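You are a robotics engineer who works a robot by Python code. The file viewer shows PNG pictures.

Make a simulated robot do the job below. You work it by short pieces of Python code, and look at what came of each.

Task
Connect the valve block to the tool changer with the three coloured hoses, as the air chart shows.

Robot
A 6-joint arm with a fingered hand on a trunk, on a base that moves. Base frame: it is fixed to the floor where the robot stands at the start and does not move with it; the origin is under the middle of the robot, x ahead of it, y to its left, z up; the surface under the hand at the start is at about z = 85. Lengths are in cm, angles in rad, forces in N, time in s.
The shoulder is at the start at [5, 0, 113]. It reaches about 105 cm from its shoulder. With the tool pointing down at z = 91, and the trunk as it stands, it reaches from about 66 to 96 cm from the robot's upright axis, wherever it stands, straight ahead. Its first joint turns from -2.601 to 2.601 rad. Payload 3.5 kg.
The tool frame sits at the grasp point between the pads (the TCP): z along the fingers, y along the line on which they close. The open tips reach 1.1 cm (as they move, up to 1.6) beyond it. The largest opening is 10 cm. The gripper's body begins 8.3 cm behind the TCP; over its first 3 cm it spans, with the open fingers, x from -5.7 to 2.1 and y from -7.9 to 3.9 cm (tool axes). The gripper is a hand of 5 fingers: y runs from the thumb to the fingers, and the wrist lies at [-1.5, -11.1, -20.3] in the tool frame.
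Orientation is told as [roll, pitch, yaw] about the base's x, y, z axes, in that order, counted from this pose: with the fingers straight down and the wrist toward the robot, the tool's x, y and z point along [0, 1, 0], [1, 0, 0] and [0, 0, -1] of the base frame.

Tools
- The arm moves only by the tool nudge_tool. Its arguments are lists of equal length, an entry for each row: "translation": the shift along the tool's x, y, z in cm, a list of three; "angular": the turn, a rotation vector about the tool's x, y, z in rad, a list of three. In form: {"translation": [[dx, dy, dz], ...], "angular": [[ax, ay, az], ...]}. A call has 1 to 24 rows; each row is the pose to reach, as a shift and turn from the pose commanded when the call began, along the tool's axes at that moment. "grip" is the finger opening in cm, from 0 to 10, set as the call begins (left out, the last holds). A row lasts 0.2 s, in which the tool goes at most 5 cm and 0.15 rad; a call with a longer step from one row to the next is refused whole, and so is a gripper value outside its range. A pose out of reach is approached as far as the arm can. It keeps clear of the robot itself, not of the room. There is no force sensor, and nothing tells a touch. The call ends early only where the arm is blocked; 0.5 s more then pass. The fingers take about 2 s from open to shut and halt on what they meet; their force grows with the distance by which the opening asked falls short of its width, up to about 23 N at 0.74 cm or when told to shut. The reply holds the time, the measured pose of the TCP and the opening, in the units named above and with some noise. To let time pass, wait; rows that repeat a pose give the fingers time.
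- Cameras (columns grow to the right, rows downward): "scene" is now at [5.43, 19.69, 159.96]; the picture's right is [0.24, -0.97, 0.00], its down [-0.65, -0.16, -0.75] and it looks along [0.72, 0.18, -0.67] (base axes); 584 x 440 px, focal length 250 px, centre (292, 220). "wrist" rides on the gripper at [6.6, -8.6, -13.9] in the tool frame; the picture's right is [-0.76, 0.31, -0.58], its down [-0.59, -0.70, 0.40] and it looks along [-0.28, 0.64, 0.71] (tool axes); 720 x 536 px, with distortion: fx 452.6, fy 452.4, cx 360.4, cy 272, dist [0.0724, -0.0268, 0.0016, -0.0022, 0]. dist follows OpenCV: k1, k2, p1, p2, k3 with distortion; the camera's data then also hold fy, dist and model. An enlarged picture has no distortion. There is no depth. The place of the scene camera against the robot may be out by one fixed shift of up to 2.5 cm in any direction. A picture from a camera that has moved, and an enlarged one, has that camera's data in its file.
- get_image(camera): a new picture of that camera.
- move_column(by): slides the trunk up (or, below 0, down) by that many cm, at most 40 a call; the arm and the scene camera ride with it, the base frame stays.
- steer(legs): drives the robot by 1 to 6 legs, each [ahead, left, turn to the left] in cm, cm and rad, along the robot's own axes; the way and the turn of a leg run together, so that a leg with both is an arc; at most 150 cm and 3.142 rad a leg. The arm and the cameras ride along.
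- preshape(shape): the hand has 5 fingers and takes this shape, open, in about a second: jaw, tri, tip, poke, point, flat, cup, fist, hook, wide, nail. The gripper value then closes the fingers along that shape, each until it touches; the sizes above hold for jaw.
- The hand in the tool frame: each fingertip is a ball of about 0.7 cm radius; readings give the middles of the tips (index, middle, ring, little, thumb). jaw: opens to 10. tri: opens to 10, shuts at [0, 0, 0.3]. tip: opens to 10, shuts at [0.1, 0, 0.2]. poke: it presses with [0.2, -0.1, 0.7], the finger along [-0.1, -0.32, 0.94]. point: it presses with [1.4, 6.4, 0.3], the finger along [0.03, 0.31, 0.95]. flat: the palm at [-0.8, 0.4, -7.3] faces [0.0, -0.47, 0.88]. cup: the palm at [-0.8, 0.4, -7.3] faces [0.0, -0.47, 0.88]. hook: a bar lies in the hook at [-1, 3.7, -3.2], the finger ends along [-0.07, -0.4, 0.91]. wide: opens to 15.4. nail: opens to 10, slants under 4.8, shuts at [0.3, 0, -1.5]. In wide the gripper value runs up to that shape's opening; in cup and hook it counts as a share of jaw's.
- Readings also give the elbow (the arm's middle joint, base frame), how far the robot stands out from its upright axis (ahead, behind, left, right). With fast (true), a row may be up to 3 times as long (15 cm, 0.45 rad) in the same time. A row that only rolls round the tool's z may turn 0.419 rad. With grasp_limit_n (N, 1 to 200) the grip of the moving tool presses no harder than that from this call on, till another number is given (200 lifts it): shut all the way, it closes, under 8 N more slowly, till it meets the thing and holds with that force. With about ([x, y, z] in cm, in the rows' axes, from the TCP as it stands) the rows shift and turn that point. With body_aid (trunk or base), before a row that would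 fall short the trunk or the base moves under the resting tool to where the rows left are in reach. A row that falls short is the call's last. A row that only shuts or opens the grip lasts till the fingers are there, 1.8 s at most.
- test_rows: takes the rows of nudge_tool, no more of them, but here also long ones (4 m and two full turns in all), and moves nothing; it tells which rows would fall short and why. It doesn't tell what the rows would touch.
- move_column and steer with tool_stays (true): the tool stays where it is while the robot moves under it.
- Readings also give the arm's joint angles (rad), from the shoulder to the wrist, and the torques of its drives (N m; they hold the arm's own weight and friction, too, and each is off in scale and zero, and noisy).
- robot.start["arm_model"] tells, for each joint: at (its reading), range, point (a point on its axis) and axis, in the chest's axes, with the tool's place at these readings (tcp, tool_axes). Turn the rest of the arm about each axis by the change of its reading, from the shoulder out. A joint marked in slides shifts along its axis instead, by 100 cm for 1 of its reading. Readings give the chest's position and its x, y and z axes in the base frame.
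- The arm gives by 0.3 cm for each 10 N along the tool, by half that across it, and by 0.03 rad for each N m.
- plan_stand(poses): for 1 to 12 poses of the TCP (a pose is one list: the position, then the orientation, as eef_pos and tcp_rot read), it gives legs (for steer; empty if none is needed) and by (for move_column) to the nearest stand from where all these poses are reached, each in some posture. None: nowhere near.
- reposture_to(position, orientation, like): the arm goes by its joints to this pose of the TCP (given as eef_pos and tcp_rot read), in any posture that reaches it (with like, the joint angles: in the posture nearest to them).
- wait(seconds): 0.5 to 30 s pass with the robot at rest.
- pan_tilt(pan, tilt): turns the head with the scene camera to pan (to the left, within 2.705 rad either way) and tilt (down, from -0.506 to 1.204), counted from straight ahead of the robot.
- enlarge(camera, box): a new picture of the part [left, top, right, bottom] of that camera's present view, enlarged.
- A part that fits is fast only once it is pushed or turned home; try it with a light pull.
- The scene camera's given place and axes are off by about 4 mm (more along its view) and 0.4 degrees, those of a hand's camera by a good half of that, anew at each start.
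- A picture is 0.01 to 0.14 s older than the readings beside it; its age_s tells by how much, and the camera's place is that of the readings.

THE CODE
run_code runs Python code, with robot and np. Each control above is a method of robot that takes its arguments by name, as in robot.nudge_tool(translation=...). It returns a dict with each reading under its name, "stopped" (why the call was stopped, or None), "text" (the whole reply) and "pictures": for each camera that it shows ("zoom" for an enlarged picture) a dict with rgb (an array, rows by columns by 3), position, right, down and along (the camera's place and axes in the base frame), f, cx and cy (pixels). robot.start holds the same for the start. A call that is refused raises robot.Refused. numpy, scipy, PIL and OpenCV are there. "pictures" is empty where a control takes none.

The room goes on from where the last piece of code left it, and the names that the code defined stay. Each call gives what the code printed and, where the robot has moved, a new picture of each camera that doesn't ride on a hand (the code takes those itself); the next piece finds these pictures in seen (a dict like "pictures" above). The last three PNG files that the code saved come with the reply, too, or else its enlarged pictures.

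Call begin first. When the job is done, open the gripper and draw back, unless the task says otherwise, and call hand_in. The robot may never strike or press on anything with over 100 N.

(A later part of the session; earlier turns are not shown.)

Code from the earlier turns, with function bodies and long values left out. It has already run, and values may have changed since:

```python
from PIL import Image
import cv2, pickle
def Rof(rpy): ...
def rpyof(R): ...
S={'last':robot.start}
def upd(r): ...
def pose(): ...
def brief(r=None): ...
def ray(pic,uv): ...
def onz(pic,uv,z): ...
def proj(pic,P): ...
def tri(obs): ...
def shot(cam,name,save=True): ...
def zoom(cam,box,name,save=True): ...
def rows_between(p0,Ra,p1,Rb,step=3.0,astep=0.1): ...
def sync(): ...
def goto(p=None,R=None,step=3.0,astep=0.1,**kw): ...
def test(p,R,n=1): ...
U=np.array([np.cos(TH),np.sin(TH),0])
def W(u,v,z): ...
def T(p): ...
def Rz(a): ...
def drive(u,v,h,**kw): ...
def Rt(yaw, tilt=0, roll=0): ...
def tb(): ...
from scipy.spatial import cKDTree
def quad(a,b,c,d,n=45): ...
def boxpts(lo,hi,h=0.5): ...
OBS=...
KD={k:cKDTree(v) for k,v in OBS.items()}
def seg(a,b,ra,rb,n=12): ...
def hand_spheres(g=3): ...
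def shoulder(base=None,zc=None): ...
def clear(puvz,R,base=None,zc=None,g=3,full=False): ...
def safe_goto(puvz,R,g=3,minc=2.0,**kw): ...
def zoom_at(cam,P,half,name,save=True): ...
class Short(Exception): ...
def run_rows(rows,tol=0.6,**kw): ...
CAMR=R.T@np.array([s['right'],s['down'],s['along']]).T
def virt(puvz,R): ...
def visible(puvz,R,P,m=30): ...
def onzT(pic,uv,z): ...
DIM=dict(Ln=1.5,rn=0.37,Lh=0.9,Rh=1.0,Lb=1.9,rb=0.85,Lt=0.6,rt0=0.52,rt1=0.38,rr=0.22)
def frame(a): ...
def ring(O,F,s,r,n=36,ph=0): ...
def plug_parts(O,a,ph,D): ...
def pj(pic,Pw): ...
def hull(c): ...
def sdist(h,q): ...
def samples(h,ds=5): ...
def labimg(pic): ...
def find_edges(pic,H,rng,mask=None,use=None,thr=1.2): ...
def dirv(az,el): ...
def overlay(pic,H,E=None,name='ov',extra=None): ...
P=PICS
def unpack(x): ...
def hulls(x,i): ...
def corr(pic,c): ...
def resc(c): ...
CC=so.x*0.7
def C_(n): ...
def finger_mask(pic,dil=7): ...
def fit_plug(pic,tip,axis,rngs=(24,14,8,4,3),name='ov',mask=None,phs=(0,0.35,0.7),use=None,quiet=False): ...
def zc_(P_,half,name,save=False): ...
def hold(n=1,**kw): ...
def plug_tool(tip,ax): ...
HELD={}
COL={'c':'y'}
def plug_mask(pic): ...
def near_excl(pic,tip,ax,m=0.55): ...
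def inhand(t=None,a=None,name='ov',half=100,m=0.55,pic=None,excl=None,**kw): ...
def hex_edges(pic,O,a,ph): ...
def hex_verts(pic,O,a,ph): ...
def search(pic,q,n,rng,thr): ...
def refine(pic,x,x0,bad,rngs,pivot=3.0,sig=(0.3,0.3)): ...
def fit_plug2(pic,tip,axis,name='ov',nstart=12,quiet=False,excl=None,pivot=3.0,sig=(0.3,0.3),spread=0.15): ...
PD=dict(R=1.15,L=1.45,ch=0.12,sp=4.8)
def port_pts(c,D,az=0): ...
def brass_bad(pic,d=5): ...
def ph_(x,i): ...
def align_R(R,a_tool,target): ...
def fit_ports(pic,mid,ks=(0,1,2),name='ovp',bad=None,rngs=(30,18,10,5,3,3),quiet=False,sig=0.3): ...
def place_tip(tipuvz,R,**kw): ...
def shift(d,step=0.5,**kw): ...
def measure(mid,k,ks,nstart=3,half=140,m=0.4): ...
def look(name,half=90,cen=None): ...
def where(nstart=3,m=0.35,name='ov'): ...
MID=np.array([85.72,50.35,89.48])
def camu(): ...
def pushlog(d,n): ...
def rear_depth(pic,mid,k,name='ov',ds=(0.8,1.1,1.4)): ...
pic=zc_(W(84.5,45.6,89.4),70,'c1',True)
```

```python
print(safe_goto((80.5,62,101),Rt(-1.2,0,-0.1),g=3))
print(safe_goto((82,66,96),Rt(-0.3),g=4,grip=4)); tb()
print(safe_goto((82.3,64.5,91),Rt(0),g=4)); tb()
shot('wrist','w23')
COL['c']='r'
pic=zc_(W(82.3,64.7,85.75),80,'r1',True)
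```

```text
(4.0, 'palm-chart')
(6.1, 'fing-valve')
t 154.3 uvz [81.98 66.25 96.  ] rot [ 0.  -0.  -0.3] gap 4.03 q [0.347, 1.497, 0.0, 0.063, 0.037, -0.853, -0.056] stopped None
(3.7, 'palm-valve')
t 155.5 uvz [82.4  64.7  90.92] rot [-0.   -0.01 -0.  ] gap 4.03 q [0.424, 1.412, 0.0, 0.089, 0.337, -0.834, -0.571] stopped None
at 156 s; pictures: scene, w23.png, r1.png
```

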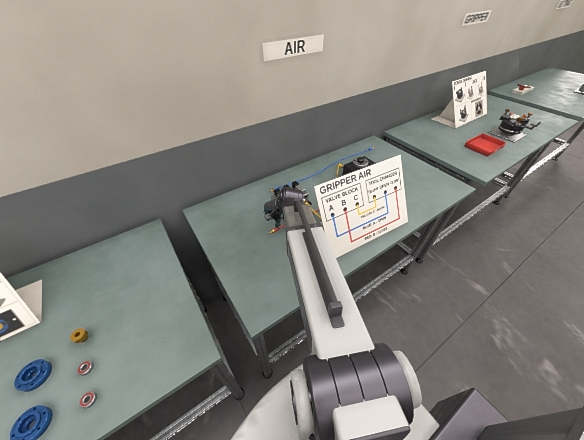

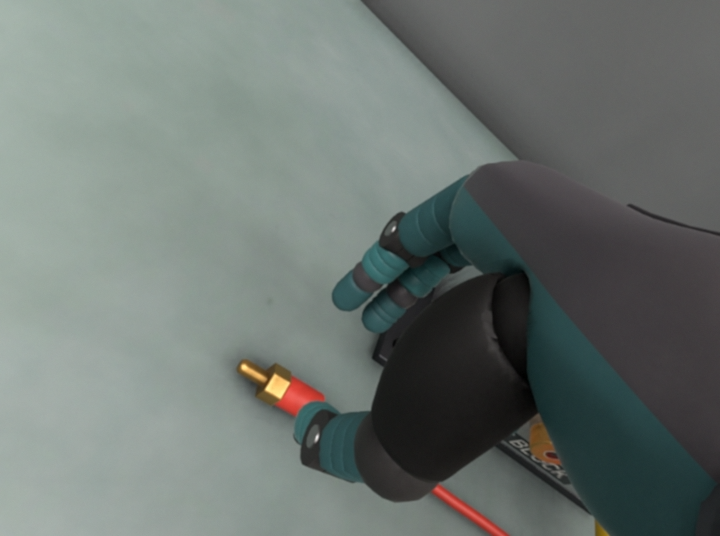

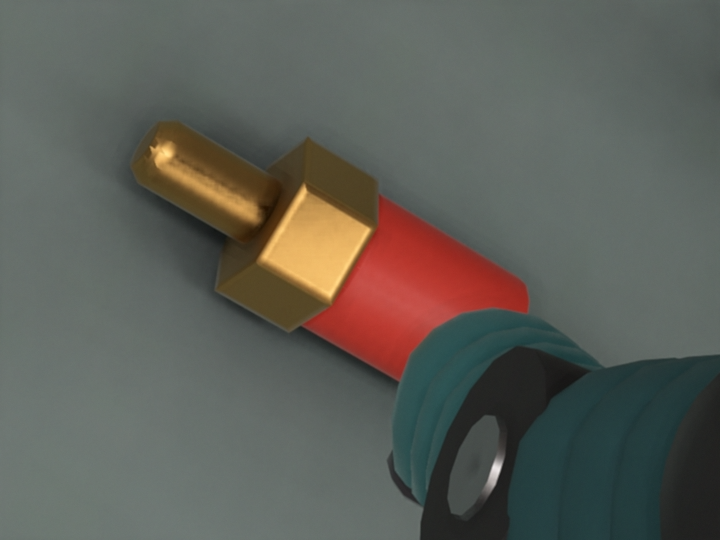

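```python
def locate(pic,tip_px,rear_px,z=85.75,**kw):
    tip=onz(pic,tip_px,z); ax=tip-onz(pic,rear_px,z); ax/=np.linalg.norm(ax)
    return fit_plug2(pic,tip,ax,excl=near_excl(pic,tip,ax,0.6),nstart=3,**kw)
def grasp(tip,ax,sgn=1,s=3.1,dyaw=0,z=86.27,g0=3.6,minc=1.5):
    g=T(tip-ax*s); a=T(ax)*sgn; yaw=np.arctan2(a[1],a[0])-np.pi/2+dyaw
    yaw=(yaw+np.pi)%(2*np.pi)-np.pi; R=Rt(yaw)
    print(safe_goto((g[0],g[1],88.5),R,g=g0,step=1.5,grip=g0,minc=minc))
    e=np.array([g[0],g[1],88.5])-camu(); e[2]=0; e=np.clip(e,-0.2,0.2)*0.6
    print(safe_goto((g[0]+e[0],g[1]+e[1],z),R,g=g0,step=0.6,minc=minc)); tb()
    hold(grip=0); r=hold(4); tb(); print(r['fingertips'])
    p,R=pose(); HELD['t']=np.array([sgn*s,0,0.5]); HELD['a']=np.array([sgn*1.,0,0])
tipR,axR=locate(pic,(145,150),(490,350))
grasp(tipR,axR)
inhand(nstart=3)
```

```text
plug tip [82.21 67.18 85.75] az 1.600 el -0.006 ph 0.70 score 253/270 alts [(246, np.float64(1.6), np.float64(-0.01)), (246, np.float64(1.6), np.float64(-0.01)), (245, np.float64(1.6), np.float64(-0.01))]
(2.6, 'palm-valve')
(2.4, 'palm-valve')
t 157.4 uvz [82.34 64.02 86.31] rot [-0.   -0.    0.03] gap 3.59 q [0.438, 1.333, 0.0, 0.103, 0.394, -0.777, -0.667] stopped None
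t 160.0 uvz [82.33 64.02 86.34] rot [-0.   -0.    0.03] gap 1.02 q [0.438, 1.333, 0.0, 0.103, 0.394, -0.777, -0.667] stopped None
[[0.81, 1.23, 0.41], [-0.73, 1.22, 0.35], [-2.32, -2.05, -5.37], [-3.24, -1.83, -6.27], [0.03, -1.25, 0.25]]
plug tip [82.41 67.01 85.75] az 1.589 el 0.012 ph -0.35 score 207/219 alts [(202, np.float64(1.59), np.float64(0.01)), (200, np.float64(1.59), np.float64(0.01)), (200, np.float64(1.59), np.float64(0.01))]
in tool: tip [2.99 0.17 0.59] axis [1.0, 0.01, -0.013]
at 160 s; pictures: scene, ov.png
```

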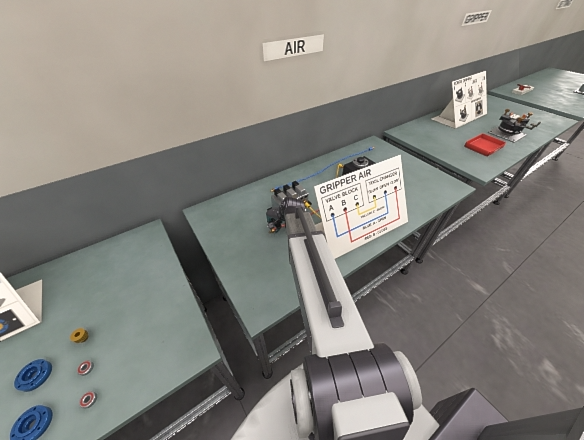

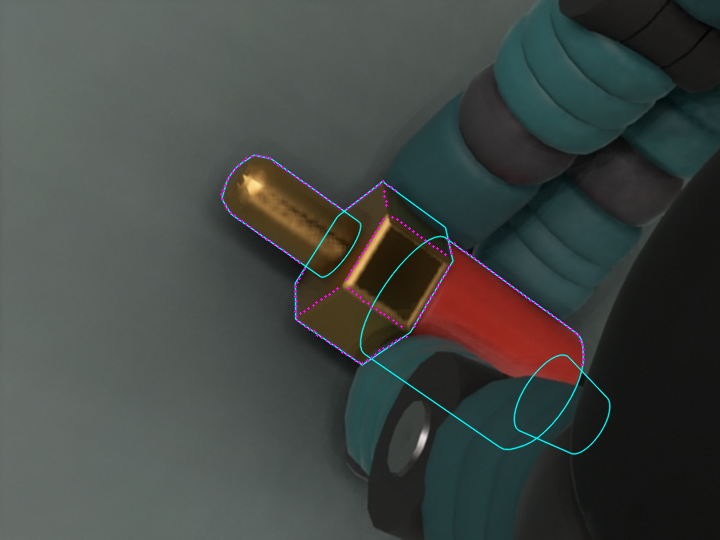

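```python
print(safe_goto((82,63.5,89.5),Rt(0.03),g=1.5,step=0.8))
print(safe_goto((80.5,58,91.5),Rt(-0.7,0,-0.1),g=1.5,step=1,astep=0.08))
print(safe_goto((80,52,92),Rt(-np.pi/2,0,-0.12),g=1.5,step=1,astep=0.08)); tb()
shot('wrist','w24')
inhand(nstart=6)
```

```text
(2.6, 'palm-valve')
(3.0, 'fing-valve')
(4.1, 'fing-valve')
t 166.5 uvz [79.94 52.16 92.  ] rot [ 0.01 -0.12 -1.57] gap 0.0 q [0.34, 1.421, 0.0, 0.147, -0.766, -1.223, 1.431] stopped None
plug tip [83.01 52.39 91.79] az 0.126 el 0.133 ph 37.41 score 15/20 alts [(14, np.float64(0.17), np.float64(0.08)), (13, np.float64(0.16), np.float64(0.13)), (12, np.float64(-0.07), np.float64(0.33)), (8, np.float64(0.08), np.float64(0.21))]
in tool: tip [ 3.06 -0.25  0.2 ] axis [0.984, -0.105, -0.141]
at 167 s; pictures: scene, w24.png, ov.png
```

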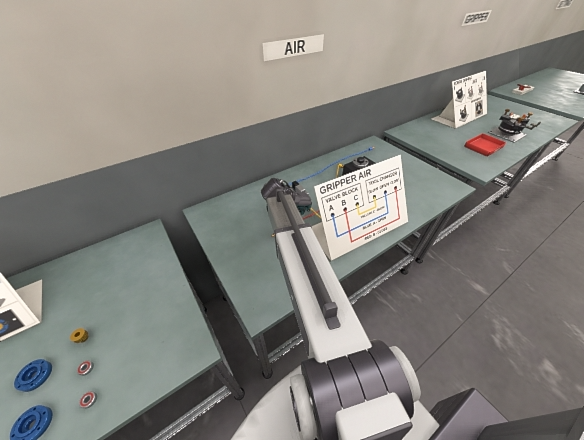

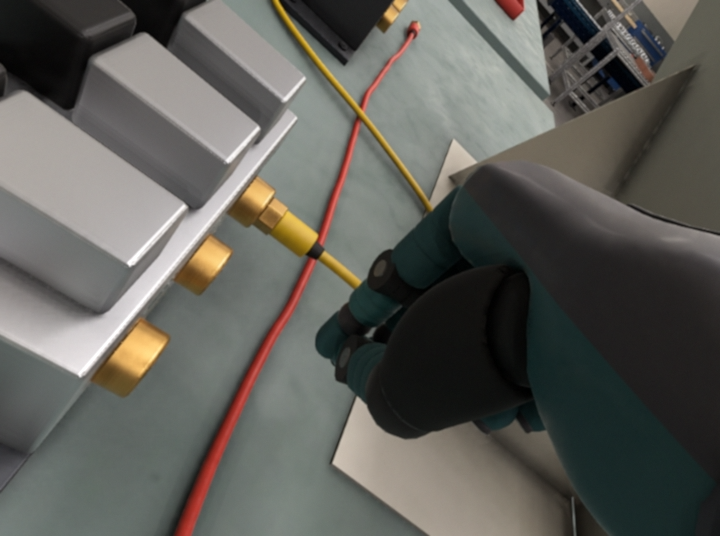

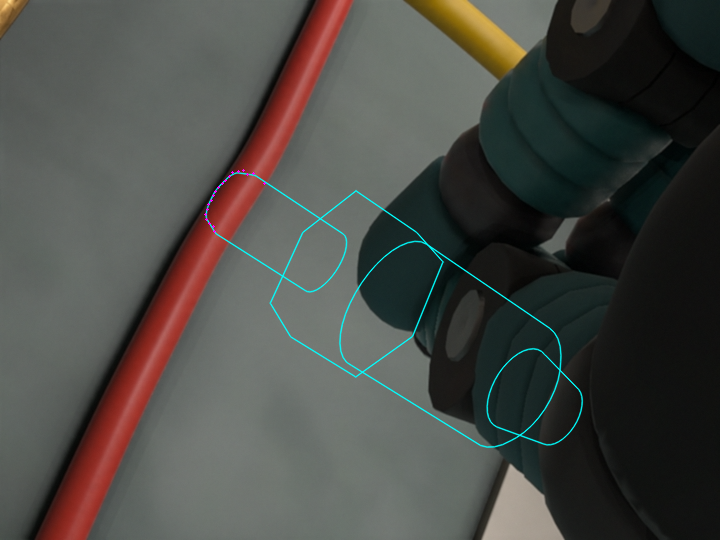

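```python
print(safe_goto((80.5,58,97),Rt(-1.3,0,-0.1),g=3,grip=3.6))
print(safe_goto((81,66,97),Rt(-0.5),g=3.6)); tb()
shot('wrist','w25')
```

```text
(5.4, 'fing-valve')
(4.8, 'fing-valve')
t 170.0 uvz [81.08 66.08 97.09] rot [ 0.   -0.01 -0.5 ] gap 3.51 q [0.309, 1.515, 0.0, 0.052, -0.152, -0.88, 0.25] stopped None
at 170 s; pictures: scene, w25.png
```

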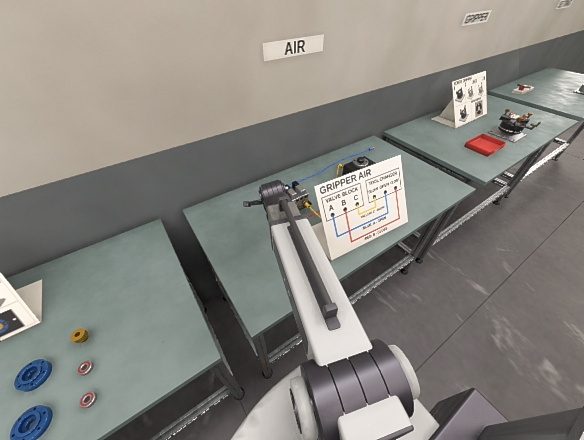

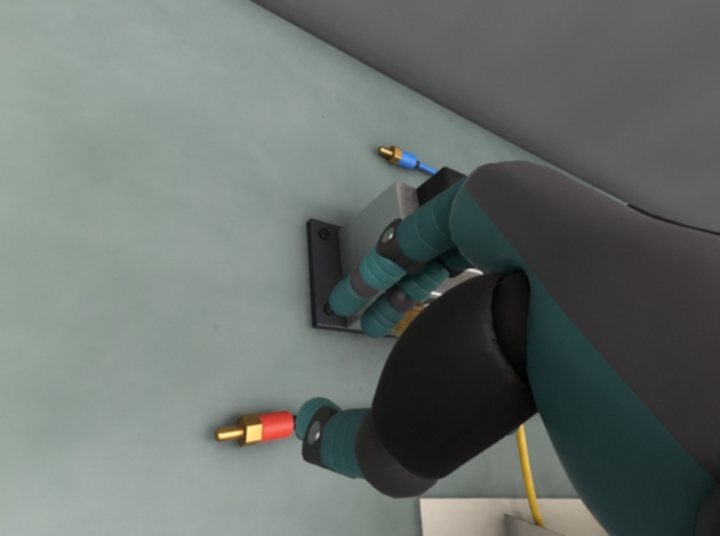

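```python
pic=corr(P['w25'],CC)
tip=onz(pic,(217,436),85.75); ax=tip-onz(pic,(295,424),85.75); ax/=np.linalg.norm(ax); print(T(tip),T(ax))
g=T(tip-ax*3); yaw=np.arctan2(T(ax)[1],T(ax)[0])-np.pi/2
print(safe_goto((g[0],g[1]-0.5,90.5),Rt(yaw),g=3.6)); tb()
pic=zc_(tip-ax*2.3,80,'r1')
tipR,axR=fit_plug2(pic,tip,ax,excl=near_excl(pic,tip,ax,0.7),nstart=3)
def grasp(tip,ax,sgn=1,s=3.0,dyaw=0,z=86.1,g0=3.4,minc=1.5,F=200):
    g=T(tip-ax*s); a=T(ax)*sgn; yaw=np.arctan2(a[1],a[0])-np.pi/2+dyaw
    yaw=(yaw+np.pi)%(2*np.pi)-np.pi; R=Rt(yaw)
    print(safe_goto((g[0],g[1],88.5),R,g=g0,step=1.5,grip=g0,minc=minc))
    print(safe_goto((g[0],g[1],86.4),R,g=g0,step=0.6,minc=minc))
    hold(3,grip=1.9); tb()
    safe_goto((g[0],g[1],z),R,g=2,step=0.6,minc=minc); tb(); print(camu())
    hold(grip=0,grasp_limit_n=F); r=hold(4); tb(); print(r['fingertips'])
    p,R=pose(); HELD['t']=np.array([sgn*s,0,0.4]); HELD['a']=np.array([sgn*1.,0,0])
grasp(tipR,axR)
inhand(nstart=3,name='ov1')
```

```text
[79.9  67.05 85.75] [-0.11  0.99  0.  ]
(2.6, 'boom-chart')
t 171.8 uvz [80.25 63.63 90.63] rot [-0.   -0.    0.12] gap 3.51 q [0.475, 1.403, 0.0, 0.084, 0.442, -0.894, -0.777] stopped None
plug tip [79.83 67.14 85.67] az 1.700 el 0.004 ph 0.69 score 281/301 alts [(274, np.float64(1.7), np.float64(0.0)), (274, np.float64(1.7), np.float64(0.0)), (274, np.float64(1.7), np.float64(0.0))]
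(2.6, 'boom-chart')
(2.7, 'boom-chart')
t 175.1 uvz [80.29 64.22 86.44] rot [0.   0.   0.13] gap 1.72 q [0.468, 1.332, 0.0, 0.091, 0.475, -0.833, -0.829] stopped None
t 175.6 uvz [80.3  64.24 86.24] rot [0.   0.   0.13] gap 1.88 q [0.469, 1.326, 0.0, 0.091, 0.478, -0.827, -0.833] stopped None
[80.22 64.2  86.22]
t 177.6 uvz [80.28 64.22 86.22] rot [0.   0.   0.13] gap 0.65 q [0.468, 1.326, 0.0, 0.093, 0.476, -0.829, -0.831] stopped None
[[0.94, 0.98, 0.3], [-0.79, 0.95, 0.33], [-2.27, -1.87, -5.29], [-3.19, -1.77, -6.08], [0.01, -1.4, 0.25]]
plug tip [79.68 67.01 85.74] az 1.739 el 0.007 ph -0.37 score 197/211 alts [(191, np.float64(1.74), np.float64(0.01)), (169, np.float64(1.74), np.float64(0.0)), (169, np.float64(1.74), np.float64(0.0))]
in tool: tip [ 2.85 -0.24  0.48] axis [0.999, -0.039, -0.007]
at 178 s; pictures: scene, ov.png, ov1.png
```

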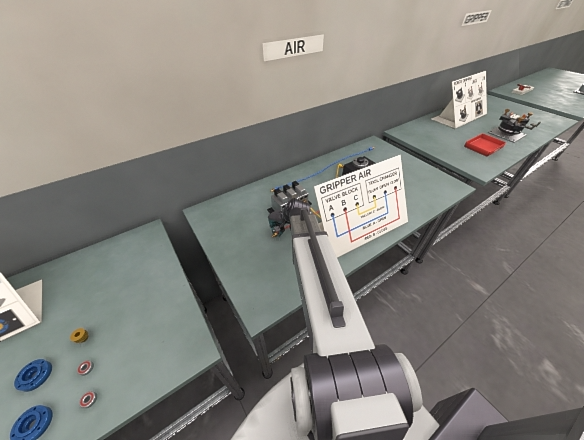

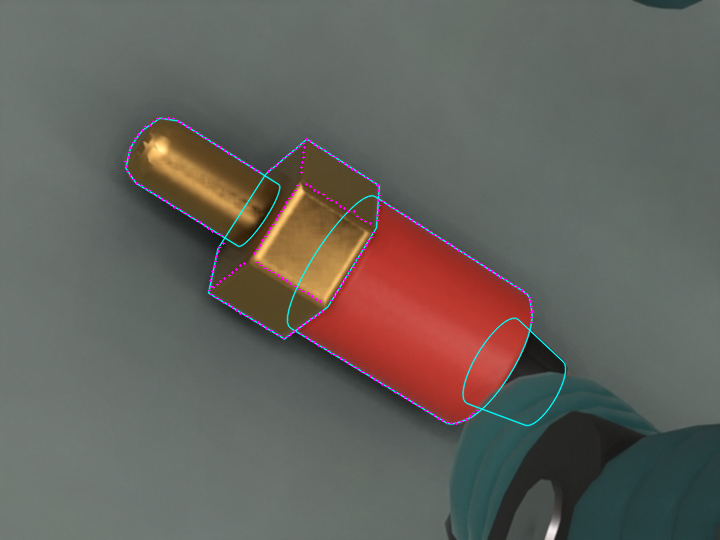

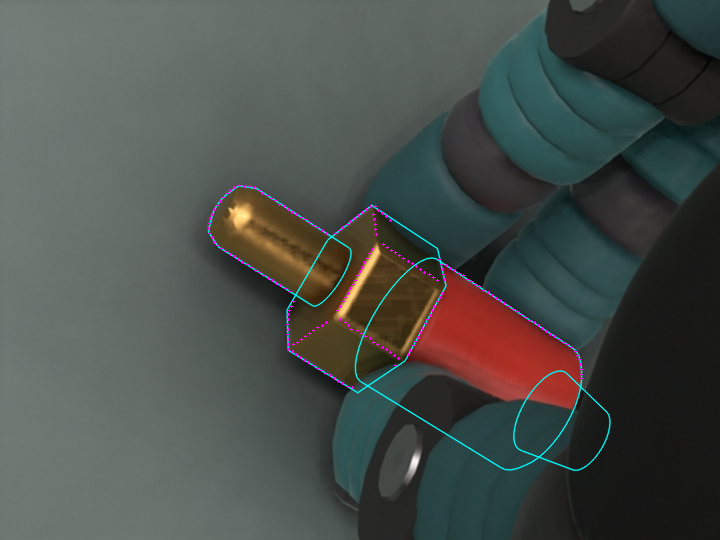

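```python
shift([0,0,1.2],step=0.3); tb(); print(S['last']['fingertips']); inhand(nstart=3,name='ov0')
shift([0,-0.3,2],step=0.5); hold(5); tb(); print(S['last']['fingertips']); inhand(nstart=3,name='ov1')
```

```text
t 179.1 uvz [80.22 64.32 87.38] rot [0.   0.   0.13] gap 0.68 q [0.468, 1.346, 0.0, 0.087, 0.469, -0.845, -0.819] stopped None
[[0.94, 0.98, 0.3], [-0.79, 0.95, 0.33], [-2.26, -1.94, -5.46], [-3.16, -1.73, -6.17], [0.01, -1.4, 0.25]]
plug tip [79.63 67.33 86.89] az 1.739 el 0.027 ph -0.37 score 196/212 alts [(191, np.float64(1.74), np.float64(0.03)), (191, np.float64(1.74), np.float64(0.03)), (191, np.float64(1.74), np.float64(0.03))]
in tool: tip [ 3.06 -0.19  0.5 ] axis [0.999, -0.037, -0.026]
t 181.7 uvz [80.27 63.8  89.38] rot [0.   0.   0.13] gap 0.65 q [0.475, 1.382, 0.0, 0.086, 0.459, -0.881, -0.805] stopped None
[[0.94, 0.98, 0.3], [-0.79, 0.95, 0.33], [-2.26, -1.94, -5.46], [-3.16, -1.73, -6.17], [0.01, -1.4, 0.25]]
plug tip [79.73 66.81 89.05] az 1.741 el 0.025 ph 0.68 score 188/208 alts [(185, np.float64(1.74), np.float64(0.02)), (185, np.float64(1.74), np.float64(0.02)), (185, np.float64(1.74), np.float64(0.02))]
in tool: tip [ 3.05 -0.14  0.33] axis [0.999, -0.039, -0.024]
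at 182 s; pictures: scene, ov0.png, ov1.png
```

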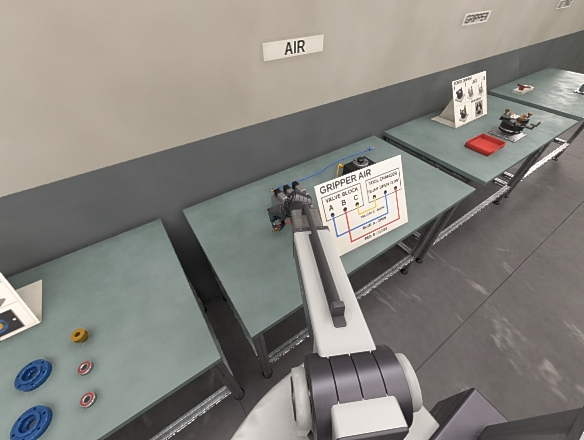

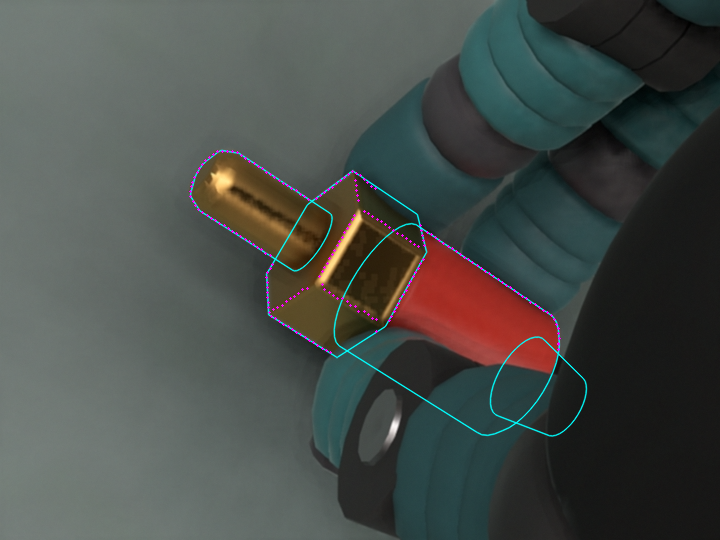

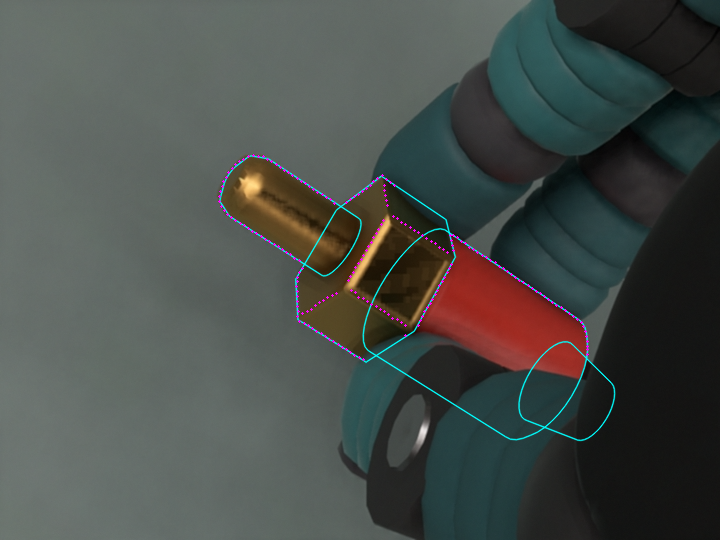

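```python
def carry(wps,step=0.8,astep=0.06,minc=2.0):
    for p_,R_ in wps:
        c=safe_goto(p_,R_,g=1.5,step=step,astep=astep,minc=minc); f=np.array(S['last']['fingertips']); d=(f[0,1]+f[1,1])/2-f[4,1]
        print(c,T(pose()[0]),'gap',S['last']['finger_gap'],'tipdist %.2f'%d,f[[0,1,4]].tolist())
        if d<1.9: raise Exception('lost')
carry([((79.5,63,94),Rt(-0.3)),((79,61.5,96),Rt(-0.8,0,-0.05))])
shot('wrist','w26')
carry([((79,58,96),Rt(-1.2,0,-0.1))])
shot('wrist','w27')
inhand(nstart=3)
```

```text
(3.1, 'boom-chart') [79.55 63.   94.12] gap 0.64 tipdist 2.36 [[0.93, 0.79, 0.24], [-1.16, 1.09, 0.39], [-0.11, -1.42, 0.23]]
(6.3, 'fing-valve') [78.97 61.58 96.1 ] gap 0.53 tipdist 2.25 [[0.93, 0.79, 0.24], [-0.65, 1.06, 0.32], [-0.01, -1.33, 0.26]]
(5.3, 'palm-chart') [79.02 58.1  96.03] gap 0.47 tipdist 2.38 [[1.02, 0.92, 0.37], [-0.51, 0.98, 0.39], [0.06, -1.43, 0.33]]
plug tip [81.77 59.58 95.77] az 0.468 el 0.063 ph 0.57 score 182/202 alts [(177, np.float64(0.47), np.float64(0.06)), (177, np.float64(0.47), np.float64(0.06)), (177, np.float64(0.47), np.float64(0.06))]
in tool: tip [ 3.09 -0.4   0.23] axis [0.994, -0.089, -0.07]
at 188 s; pictures: scene, w26.png, w27.png, ov.png
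```

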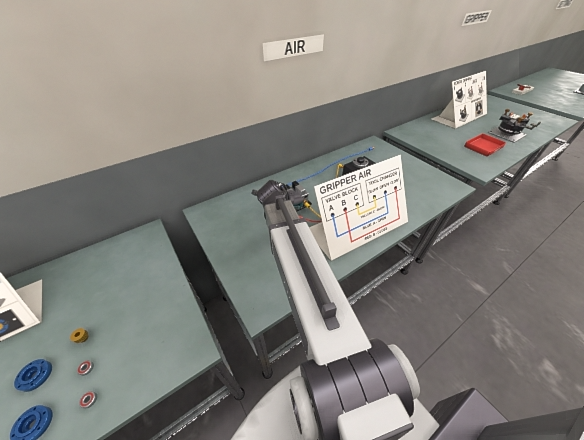

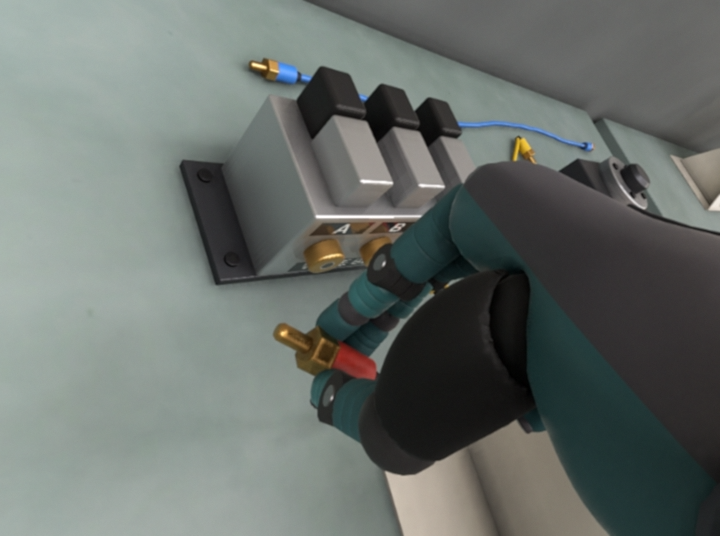

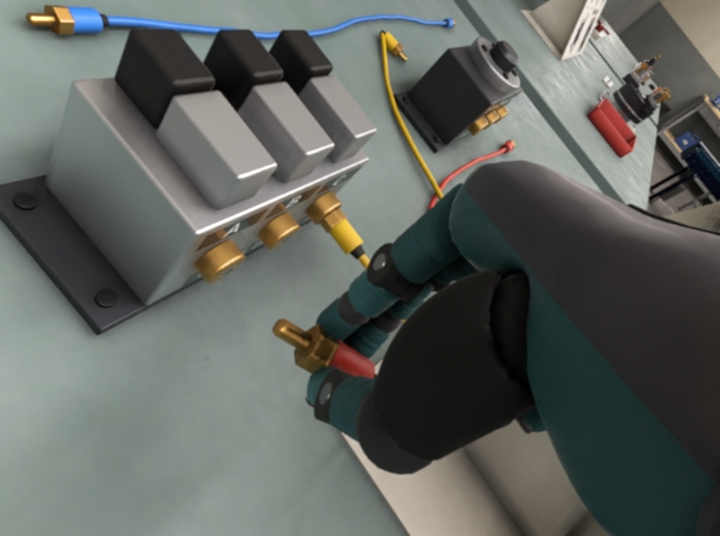

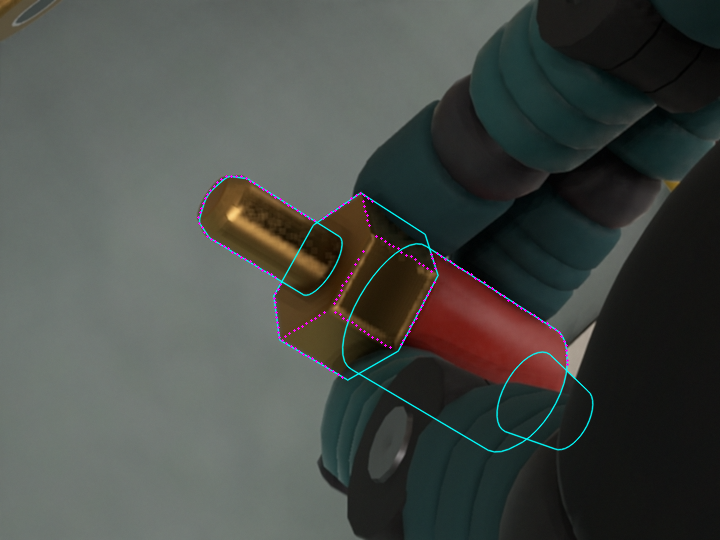

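```python
Rins=align_R(Rt(-np.pi/2,0,-0.12),HELD['a'],U)
def tcp_for(tipuvz,R): return np.array(tipuvz)-T(R@HELD['t'])
carry([(tcp_for((83,54,94),Rins),Rins),(tcp_for((83.8,50.8,91.5),Rins),Rins)])
inhand(nstart=3)
Rins=align_R(Rt(-np.pi/2,0,-0.12),HELD['a'],U)
carry([(tcp_for((84.1,50.35,89.5),Rins),Rins)],step=0.5)
shot('wrist','w28')
VBm,rel,ax=measure(MID,1,(0,1),half=170)
```

```text
(5.3, 'palm-chart') [79.93 53.91 94.5 ] gap 0.0 tipdist 0.08 [[0.89, 0.51, 0.21], [-1.08, -0.22, 0.06], [-0.04, 0.07, 0.02]]
Traceback (most recent call last):
  File "code56", line 4, in <module>
    carry([(tcp_for((83,54,94),Rins),Rins),(tcp_for((83.8,50.8,91.5),Rins),Rins)])
    ~~~~~^^^^^^^^^^^^^^^^^^^^^^^^^^^^^^^^^^^^^^^^^^^^^^^^^^^^^^^^^^^^^^^^^^^^^^^^^
  File "code55", line 6, in carry
    if d<1.9: raise Exception('lost')
              ^^^^^^^^^^^^^^^^^^^^^^^
Exception: lost
at 190 s; pictures: scene
```

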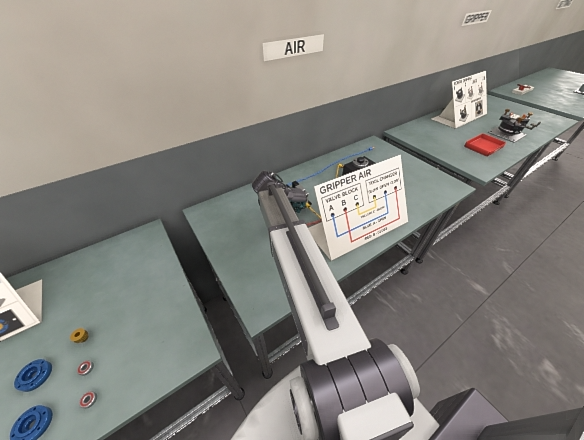

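```python
shot('wrist','w28')
print(safe_goto((83,66,104),Rt(-1.7,0,0),g=3.6,grip=3.6)); tb()
shot('wrist','w29')
print(safe_goto((84,76,108),Rt(-2.0,0,0),g=3.6)); tb()
shot('wrist','w30')
```

```text
(5.9, 'fing-valve')
t 191.9 uvz [ 83.09  66.24 104.04] rot [-0.   0.  -1.7] gap 3.7 q [0.141, 1.635, 0.0, 0.159, -0.644, -1.618, 1.525] stopped None
(12.1, 'fing-valve')
t 193.3 uvz [ 84.    76.04 107.86] rot [ 0.01 -0.01 -2.  ] gap 3.7 q [-0.007, 1.688, 0.0, 0.199, -0.625, -1.923, 1.861] stopped None
at 193 s; pictures: scene, w28.png, w29.png, w30.png
```

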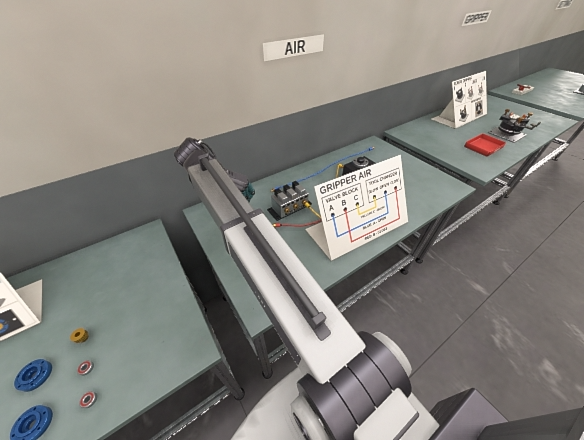

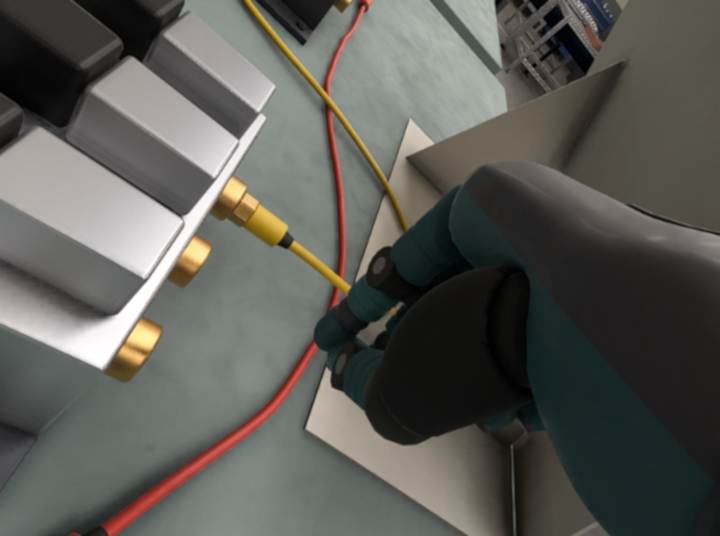

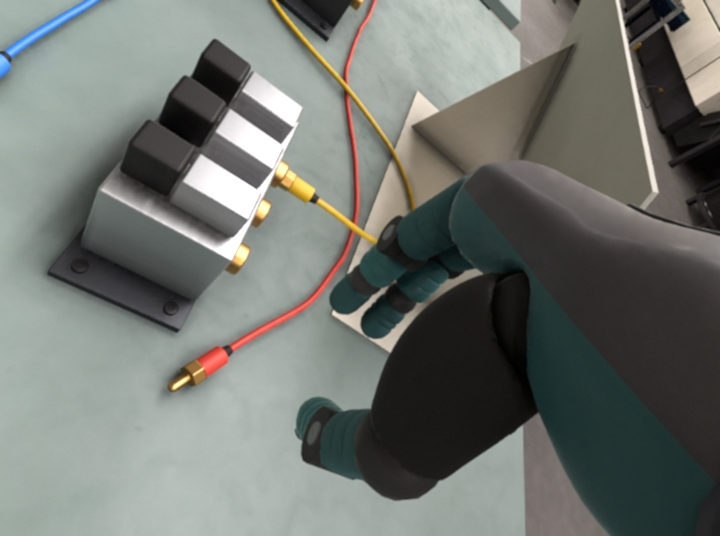

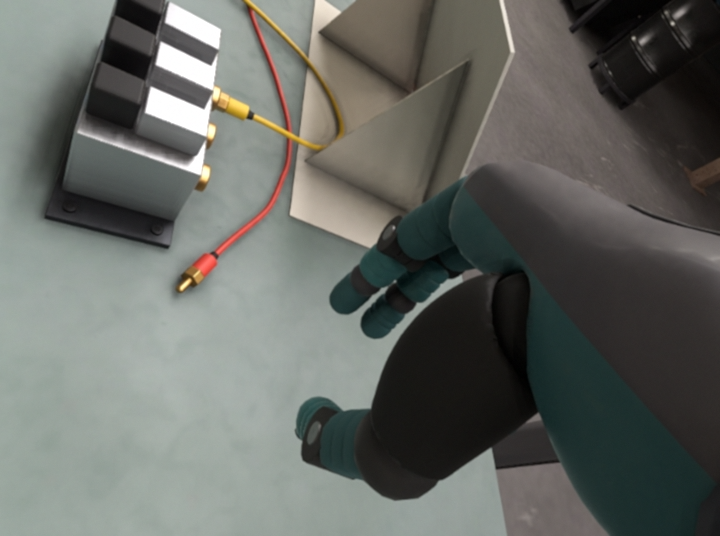

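```python
def draw_tips(pic,tips,name,p=None,R=None,cc=None):
    # tool pose from the camera's own data
    M=np.array([pic['right'],pic['down'],pic['along']]).T; Rw=M@CAMR.T; pw=pic['position']-Rw@CAMN
    im=pic['rgb'].copy()
    for col,c in [((255,255,0),np.zeros(6)),((0,255,255),CC)]:
        q=corr(pic,c)
        for t in tips:
            X=pw+Rw@np.array(t); uv=pj(q,X[None])[0]; r=0.7*q['f']/((X-q['position'])@q['along'])
            cv2.circle(im,(int(uv[0]),int(uv[1])),int(r),col,1,cv2.LINE_AA)
    Image.fromarray(im).save(name+'.png')
CAMN=np.array([6.6,-8.6,-13.9])
acc=[]
for i in range(6):
    shift([0.3*(-1)**i,0,0.2]); p,R=pose(); s=robot.get_image(camera='wrist')['pictures']['wrist']; acc.append(R.T@(s['position']-p))
print(np.mean(acc,0),np.std(acc,0)); CAMN=np.mean(acc,0)
pic=zoom('wrist',[250,240,490,480],'ft',False); print(S['last']['fingertips'])
draw_tips(pic,np.array(S['last']['fingertips'])[[0,1,4]],'ov0')
draw_tips(P['ih'],[[1.02,0.92,0.37],[-0.51,0.98,0.39],[0.06,-1.43,0.33]],'ov1')
```

```text
[  6.57  -8.73 -13.87] [0.09 0.06 0.08]
[[0.98, 2.53, 0.39], [-0.85, 2.5, 0.33], [-2.34, -1.51, -4.12], [-3.36, -1.6, -4.9], [-0.02, -2.62, 0.31]]
at 197 s; pictures: scene, ov0.png, ov1.png
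```

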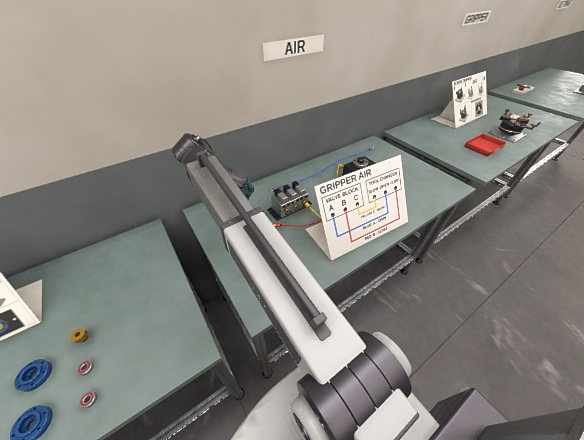

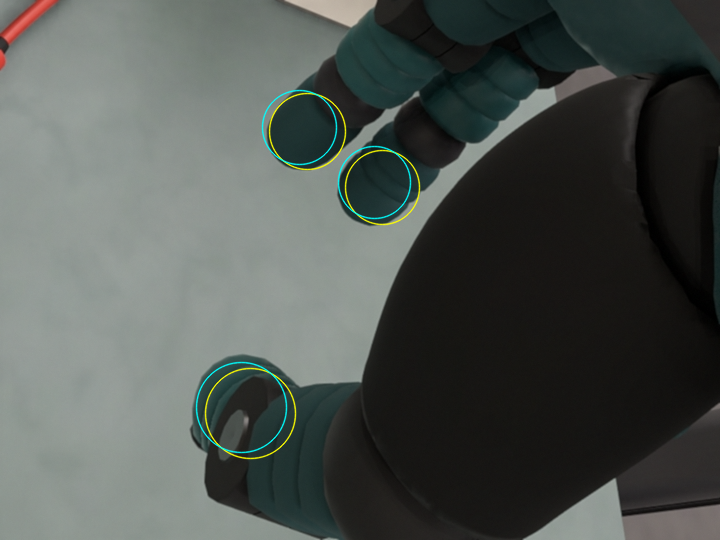

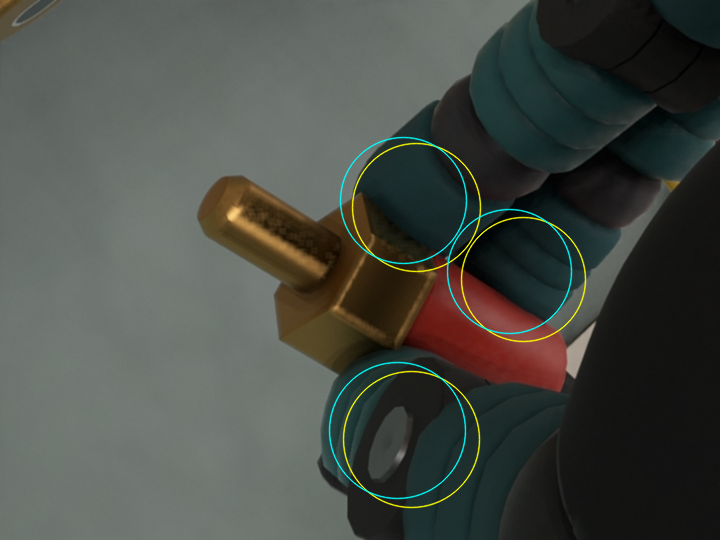

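```python
pic=corr(P['w29'],CC)
tip=onz(pic,(170,390),85.75); ax=tip-onz(pic,(230,349),85.75); ax/=np.linalg.norm(ax); print(T(tip),T(ax))
g=T(tip-ax*3); yaw=np.arctan2(T(ax)[1],T(ax)[0])-np.pi/2; print(g,yaw,clear((g[0],g[1],86.1),Rt(yaw),g=3.4))
print(safe_goto((82,68,99),Rt(yaw),g=3.6))
print(safe_goto((g[0]-0.6,g[1]-0.3,91),Rt(yaw),g=3.6)); tb()
pic=zc_(tip-ax*2.3,80,'r1')
tipR,axR=fit_plug2(pic,tip,ax,excl=near_excl(pic,tip,ax,0.7),nstart=3)
shot('wrist','w31')
```

```text
[85.75 64.37 85.75] [0.51 0.86 0.  ]
[84.21 61.79 85.75] -0.5375848551637974 L=59.0 fing-valve -0.4 palm-valve 1.6 palm-table 4.6 thumb-valve 6.3
(9.1, 'fing-valve')
Traceback (most recent call last):
  File "code59", line 6, in <module>
    print(safe_goto((g[0]-0.6,g[1]-0.3,91),Rt(yaw),g=3.6)); tb()
          ~~~~~~~~~^^^^^^^^^^^^^^^^^^^^^^^^^^^^^^^^^^^^^^
  File "code14", line 9, in safe_goto
    if worst[0]<minc: raise Exception('clearance %s'%(worst,))
                      ^^^^^^^^^^^^^^^^^^^^^^^^^^^^^^^^^^^^^^^^
Exception: clearance (0.7, 'fing-valve')
at 200 s; pictures: scene
```

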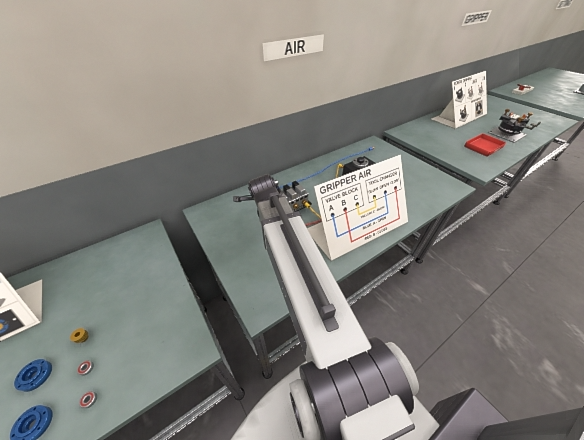

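```python
OBS['valve']=np.vstack([boxpts((87.0,42.8,84.5),(96,58.0,92.8)),boxpts((87.6,44,92.8),(96,56.8,95.8))]+[boxpts((85.7,v-1.1,88.3),(87,v+1.1,90.5)) for v in(55.2,50.4,45.6)]+[boxpts((86.8,40.5,84.5),(96,60.2,85.5))])
KD['valve']=cKDTree(OBS['valve'])
for yw in(-0.54,-0.3,-0.2,-0.1): print(yw,clear((g[0],g[1],86.1),Rt(yw),g=3.0))
print(safe_goto((g[0]-0.8,g[1]+0.5,92),Rt(-0.2),g=3.0,grip=3.0,minc=1.2)); tb()
pic=zc_(tip-ax*2.3,80,'r1')
tipR,axR=fit_plug2(pic,tip,ax,excl=near_excl(pic,tip,ax,0.7),nstart=3)
shot('wrist','w31')
```

```text
-0.54 L=59.0 fing-valve 0.0 palm-valve 1.4 thumb-valve 4.5 palm-table 4.6
-0.3 L=59.2 fing-valve 0.0 palm-valve 0.4 thumb-valve 4.5 palm-table 4.6
-0.2 L=59.6 fing-valve -0.0 palm-valve 0.1 thumb-valve 4.4 palm-table 4.6
-0.1 L=60.0 palm-valve -0.1 fing-valve -0.0 boom-chart 3.6 wrist-chart 3.9
(2.2, 'fing-valve')
t 201.7 uvz [83.48 62.32 92.12] rot [ 0.01  0.   -0.2 ] gap 2.86 q [0.419, 1.433, 0.0, 0.098, 0.182, -0.81, -0.293] stopped None
plug tip [85.73 64.48 85.64] az 1.022 el 0.003 ph 1.41 score 246/258 alts [(239, np.float64(1.02), np.float64(-0.0)), (239, np.float64(1.02), np.float64(-0.0)), (239, np.float64(1.02), np.float64(-0.0))]
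at 202 s; pictures: scene, ov.png, w31.png
```

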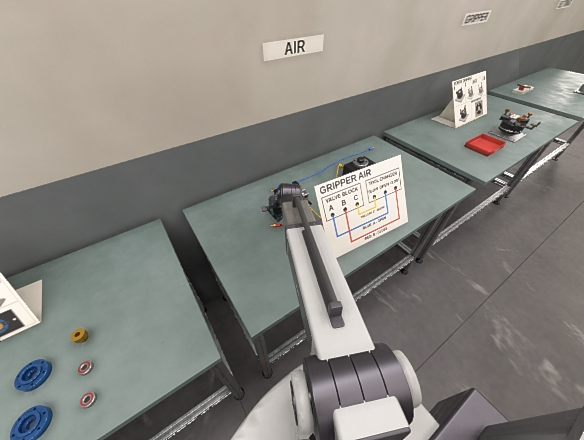

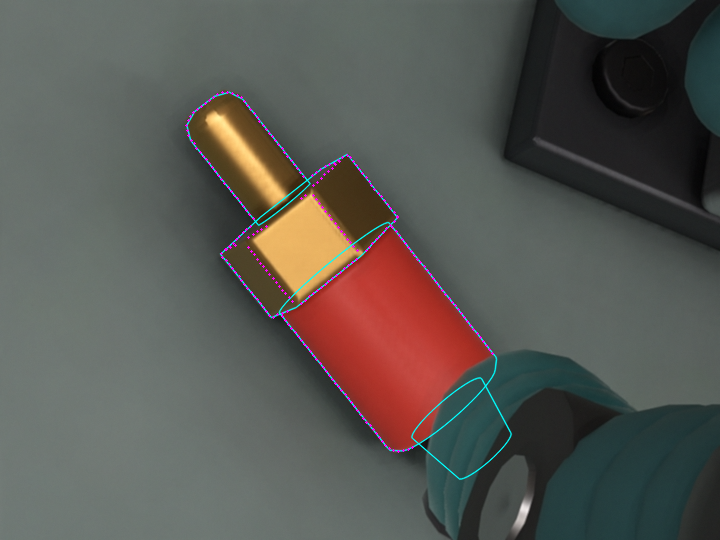

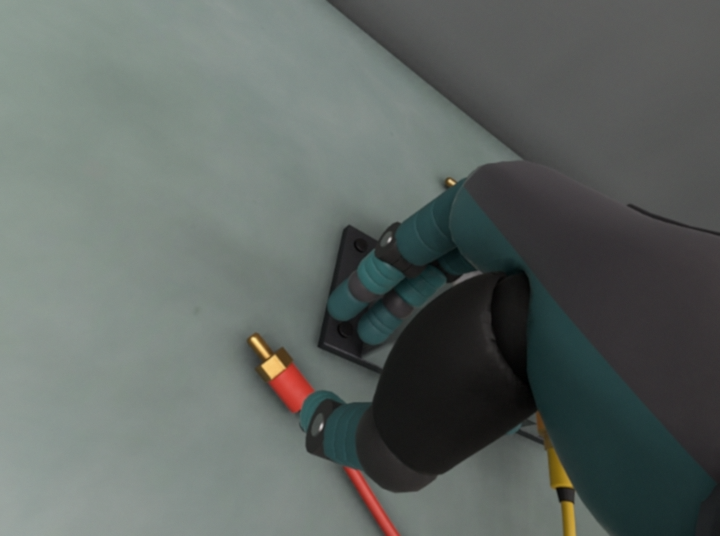

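```python
print('plate corner',T(onz(pic,(505,157),85.1)))
g=T(tipR-axR*2.7); yw=1.022-np.pi/2
for rl in(0,-0.15,-0.25): print(rl,clear((g[0],g[1],86.6),Rt(yw,0,rl),g=2.6))
Rg=Rt(yw,0,-0.22)
print(safe_goto((g[0]-0.2,g[1]+0.1,90),Rg,g=2.6,grip=2.6,minc=0.7,step=1))
print(safe_goto((g[0]-0.1,g[1]+0.05,86.6),Rg,g=2.6,minc=0.5,step=0.6)); tb()
shot('wrist','w32')
hold(grip=0,grasp_limit_n=5); hold(3); tb(); print(S['last']['fingertips'])
shift([-3,3.0,0.1],step=0.4); tb()
shot('wrist','w33')
```

```text
plate corner [86.85 60.55 85.1 ]
0 L=58.9 fing-valve 0.5 palm-valve 1.6 thumb-valve 4.5 palm-table 5.1
-0.15 L=56.6 fing-valve 0.9 palm-valve 2.3 thumb-valve 4.4 palm-table 4.8
-0.25 L=55.4 fing-valve 1.0 palm-valve 2.8 thumb-valve 4.3 palm-table 4.6
(1.7, 'fing-valve')
(1.0, 'fing-valve')
t 204.7 uvz [84.13 62.4  86.65] rot [-0.   -0.22 -0.55] gap 2.49 q [0.328, 1.276, 0.0, 0.077, -0.394, -0.456, 0.504] stopped None
t 207.1 uvz [84.33 62.41 86.79] rot [-0.   -0.22 -0.55] gap 1.18 q [0.326, 1.276, 0.0, 0.079, -0.398, -0.456, 0.506] stopped None
[[0.76, 0.96, 0.2], [-0.82, 1.04, 0.48], [-2.31, -1.92, -4.96], [-3.13, -1.81, -5.77], [-0.03, -1.37, 0.38]]
t 209.6 uvz [81.26 65.36 86.69] rot [-0.   -0.22 -0.55] gap 1.15 q [0.291, 1.257, 0.0, 0.042, -0.468, -0.45, 0.595] stopped None
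at 210 s; pictures: scene, w32.png, w33.png
```

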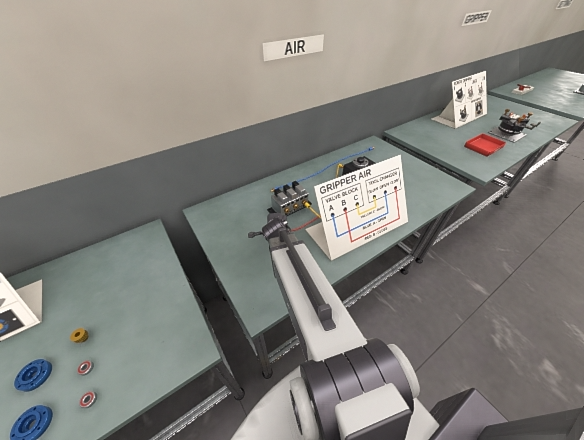

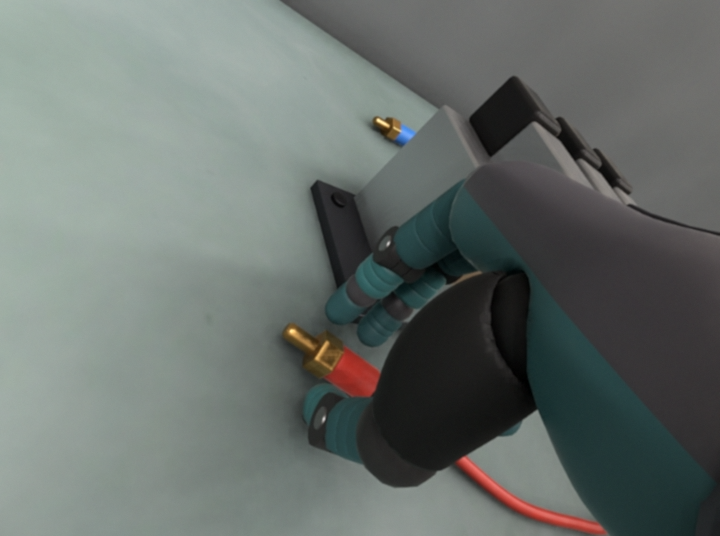

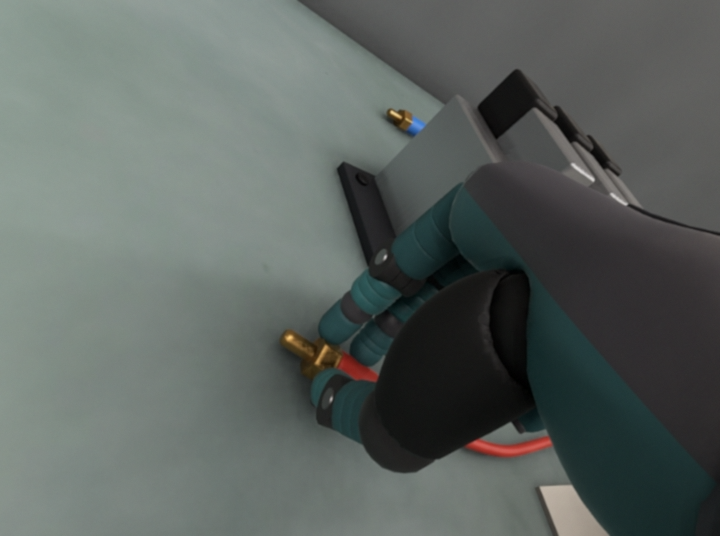

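```python
hold(3,grip=3.2)
shift([0,0,2.5],step=0.6)
print(safe_goto((81,65,90.5),Rt(-0.5),g=3.2)); tb()
pic=zc_(W(81.5,65.5,85.75),90,'r1',True)
```

```text
(4.5, 'fing-valve')
t 213.9 uvz [81.08 65.21 90.53] rot [ 0.   0.  -0.5] gap 3.27 q [0.326, 1.395, 0.0, 0.063, -0.152, -0.763, 0.251] stopped None
at 214 s; pictures: scene, r1.png
```

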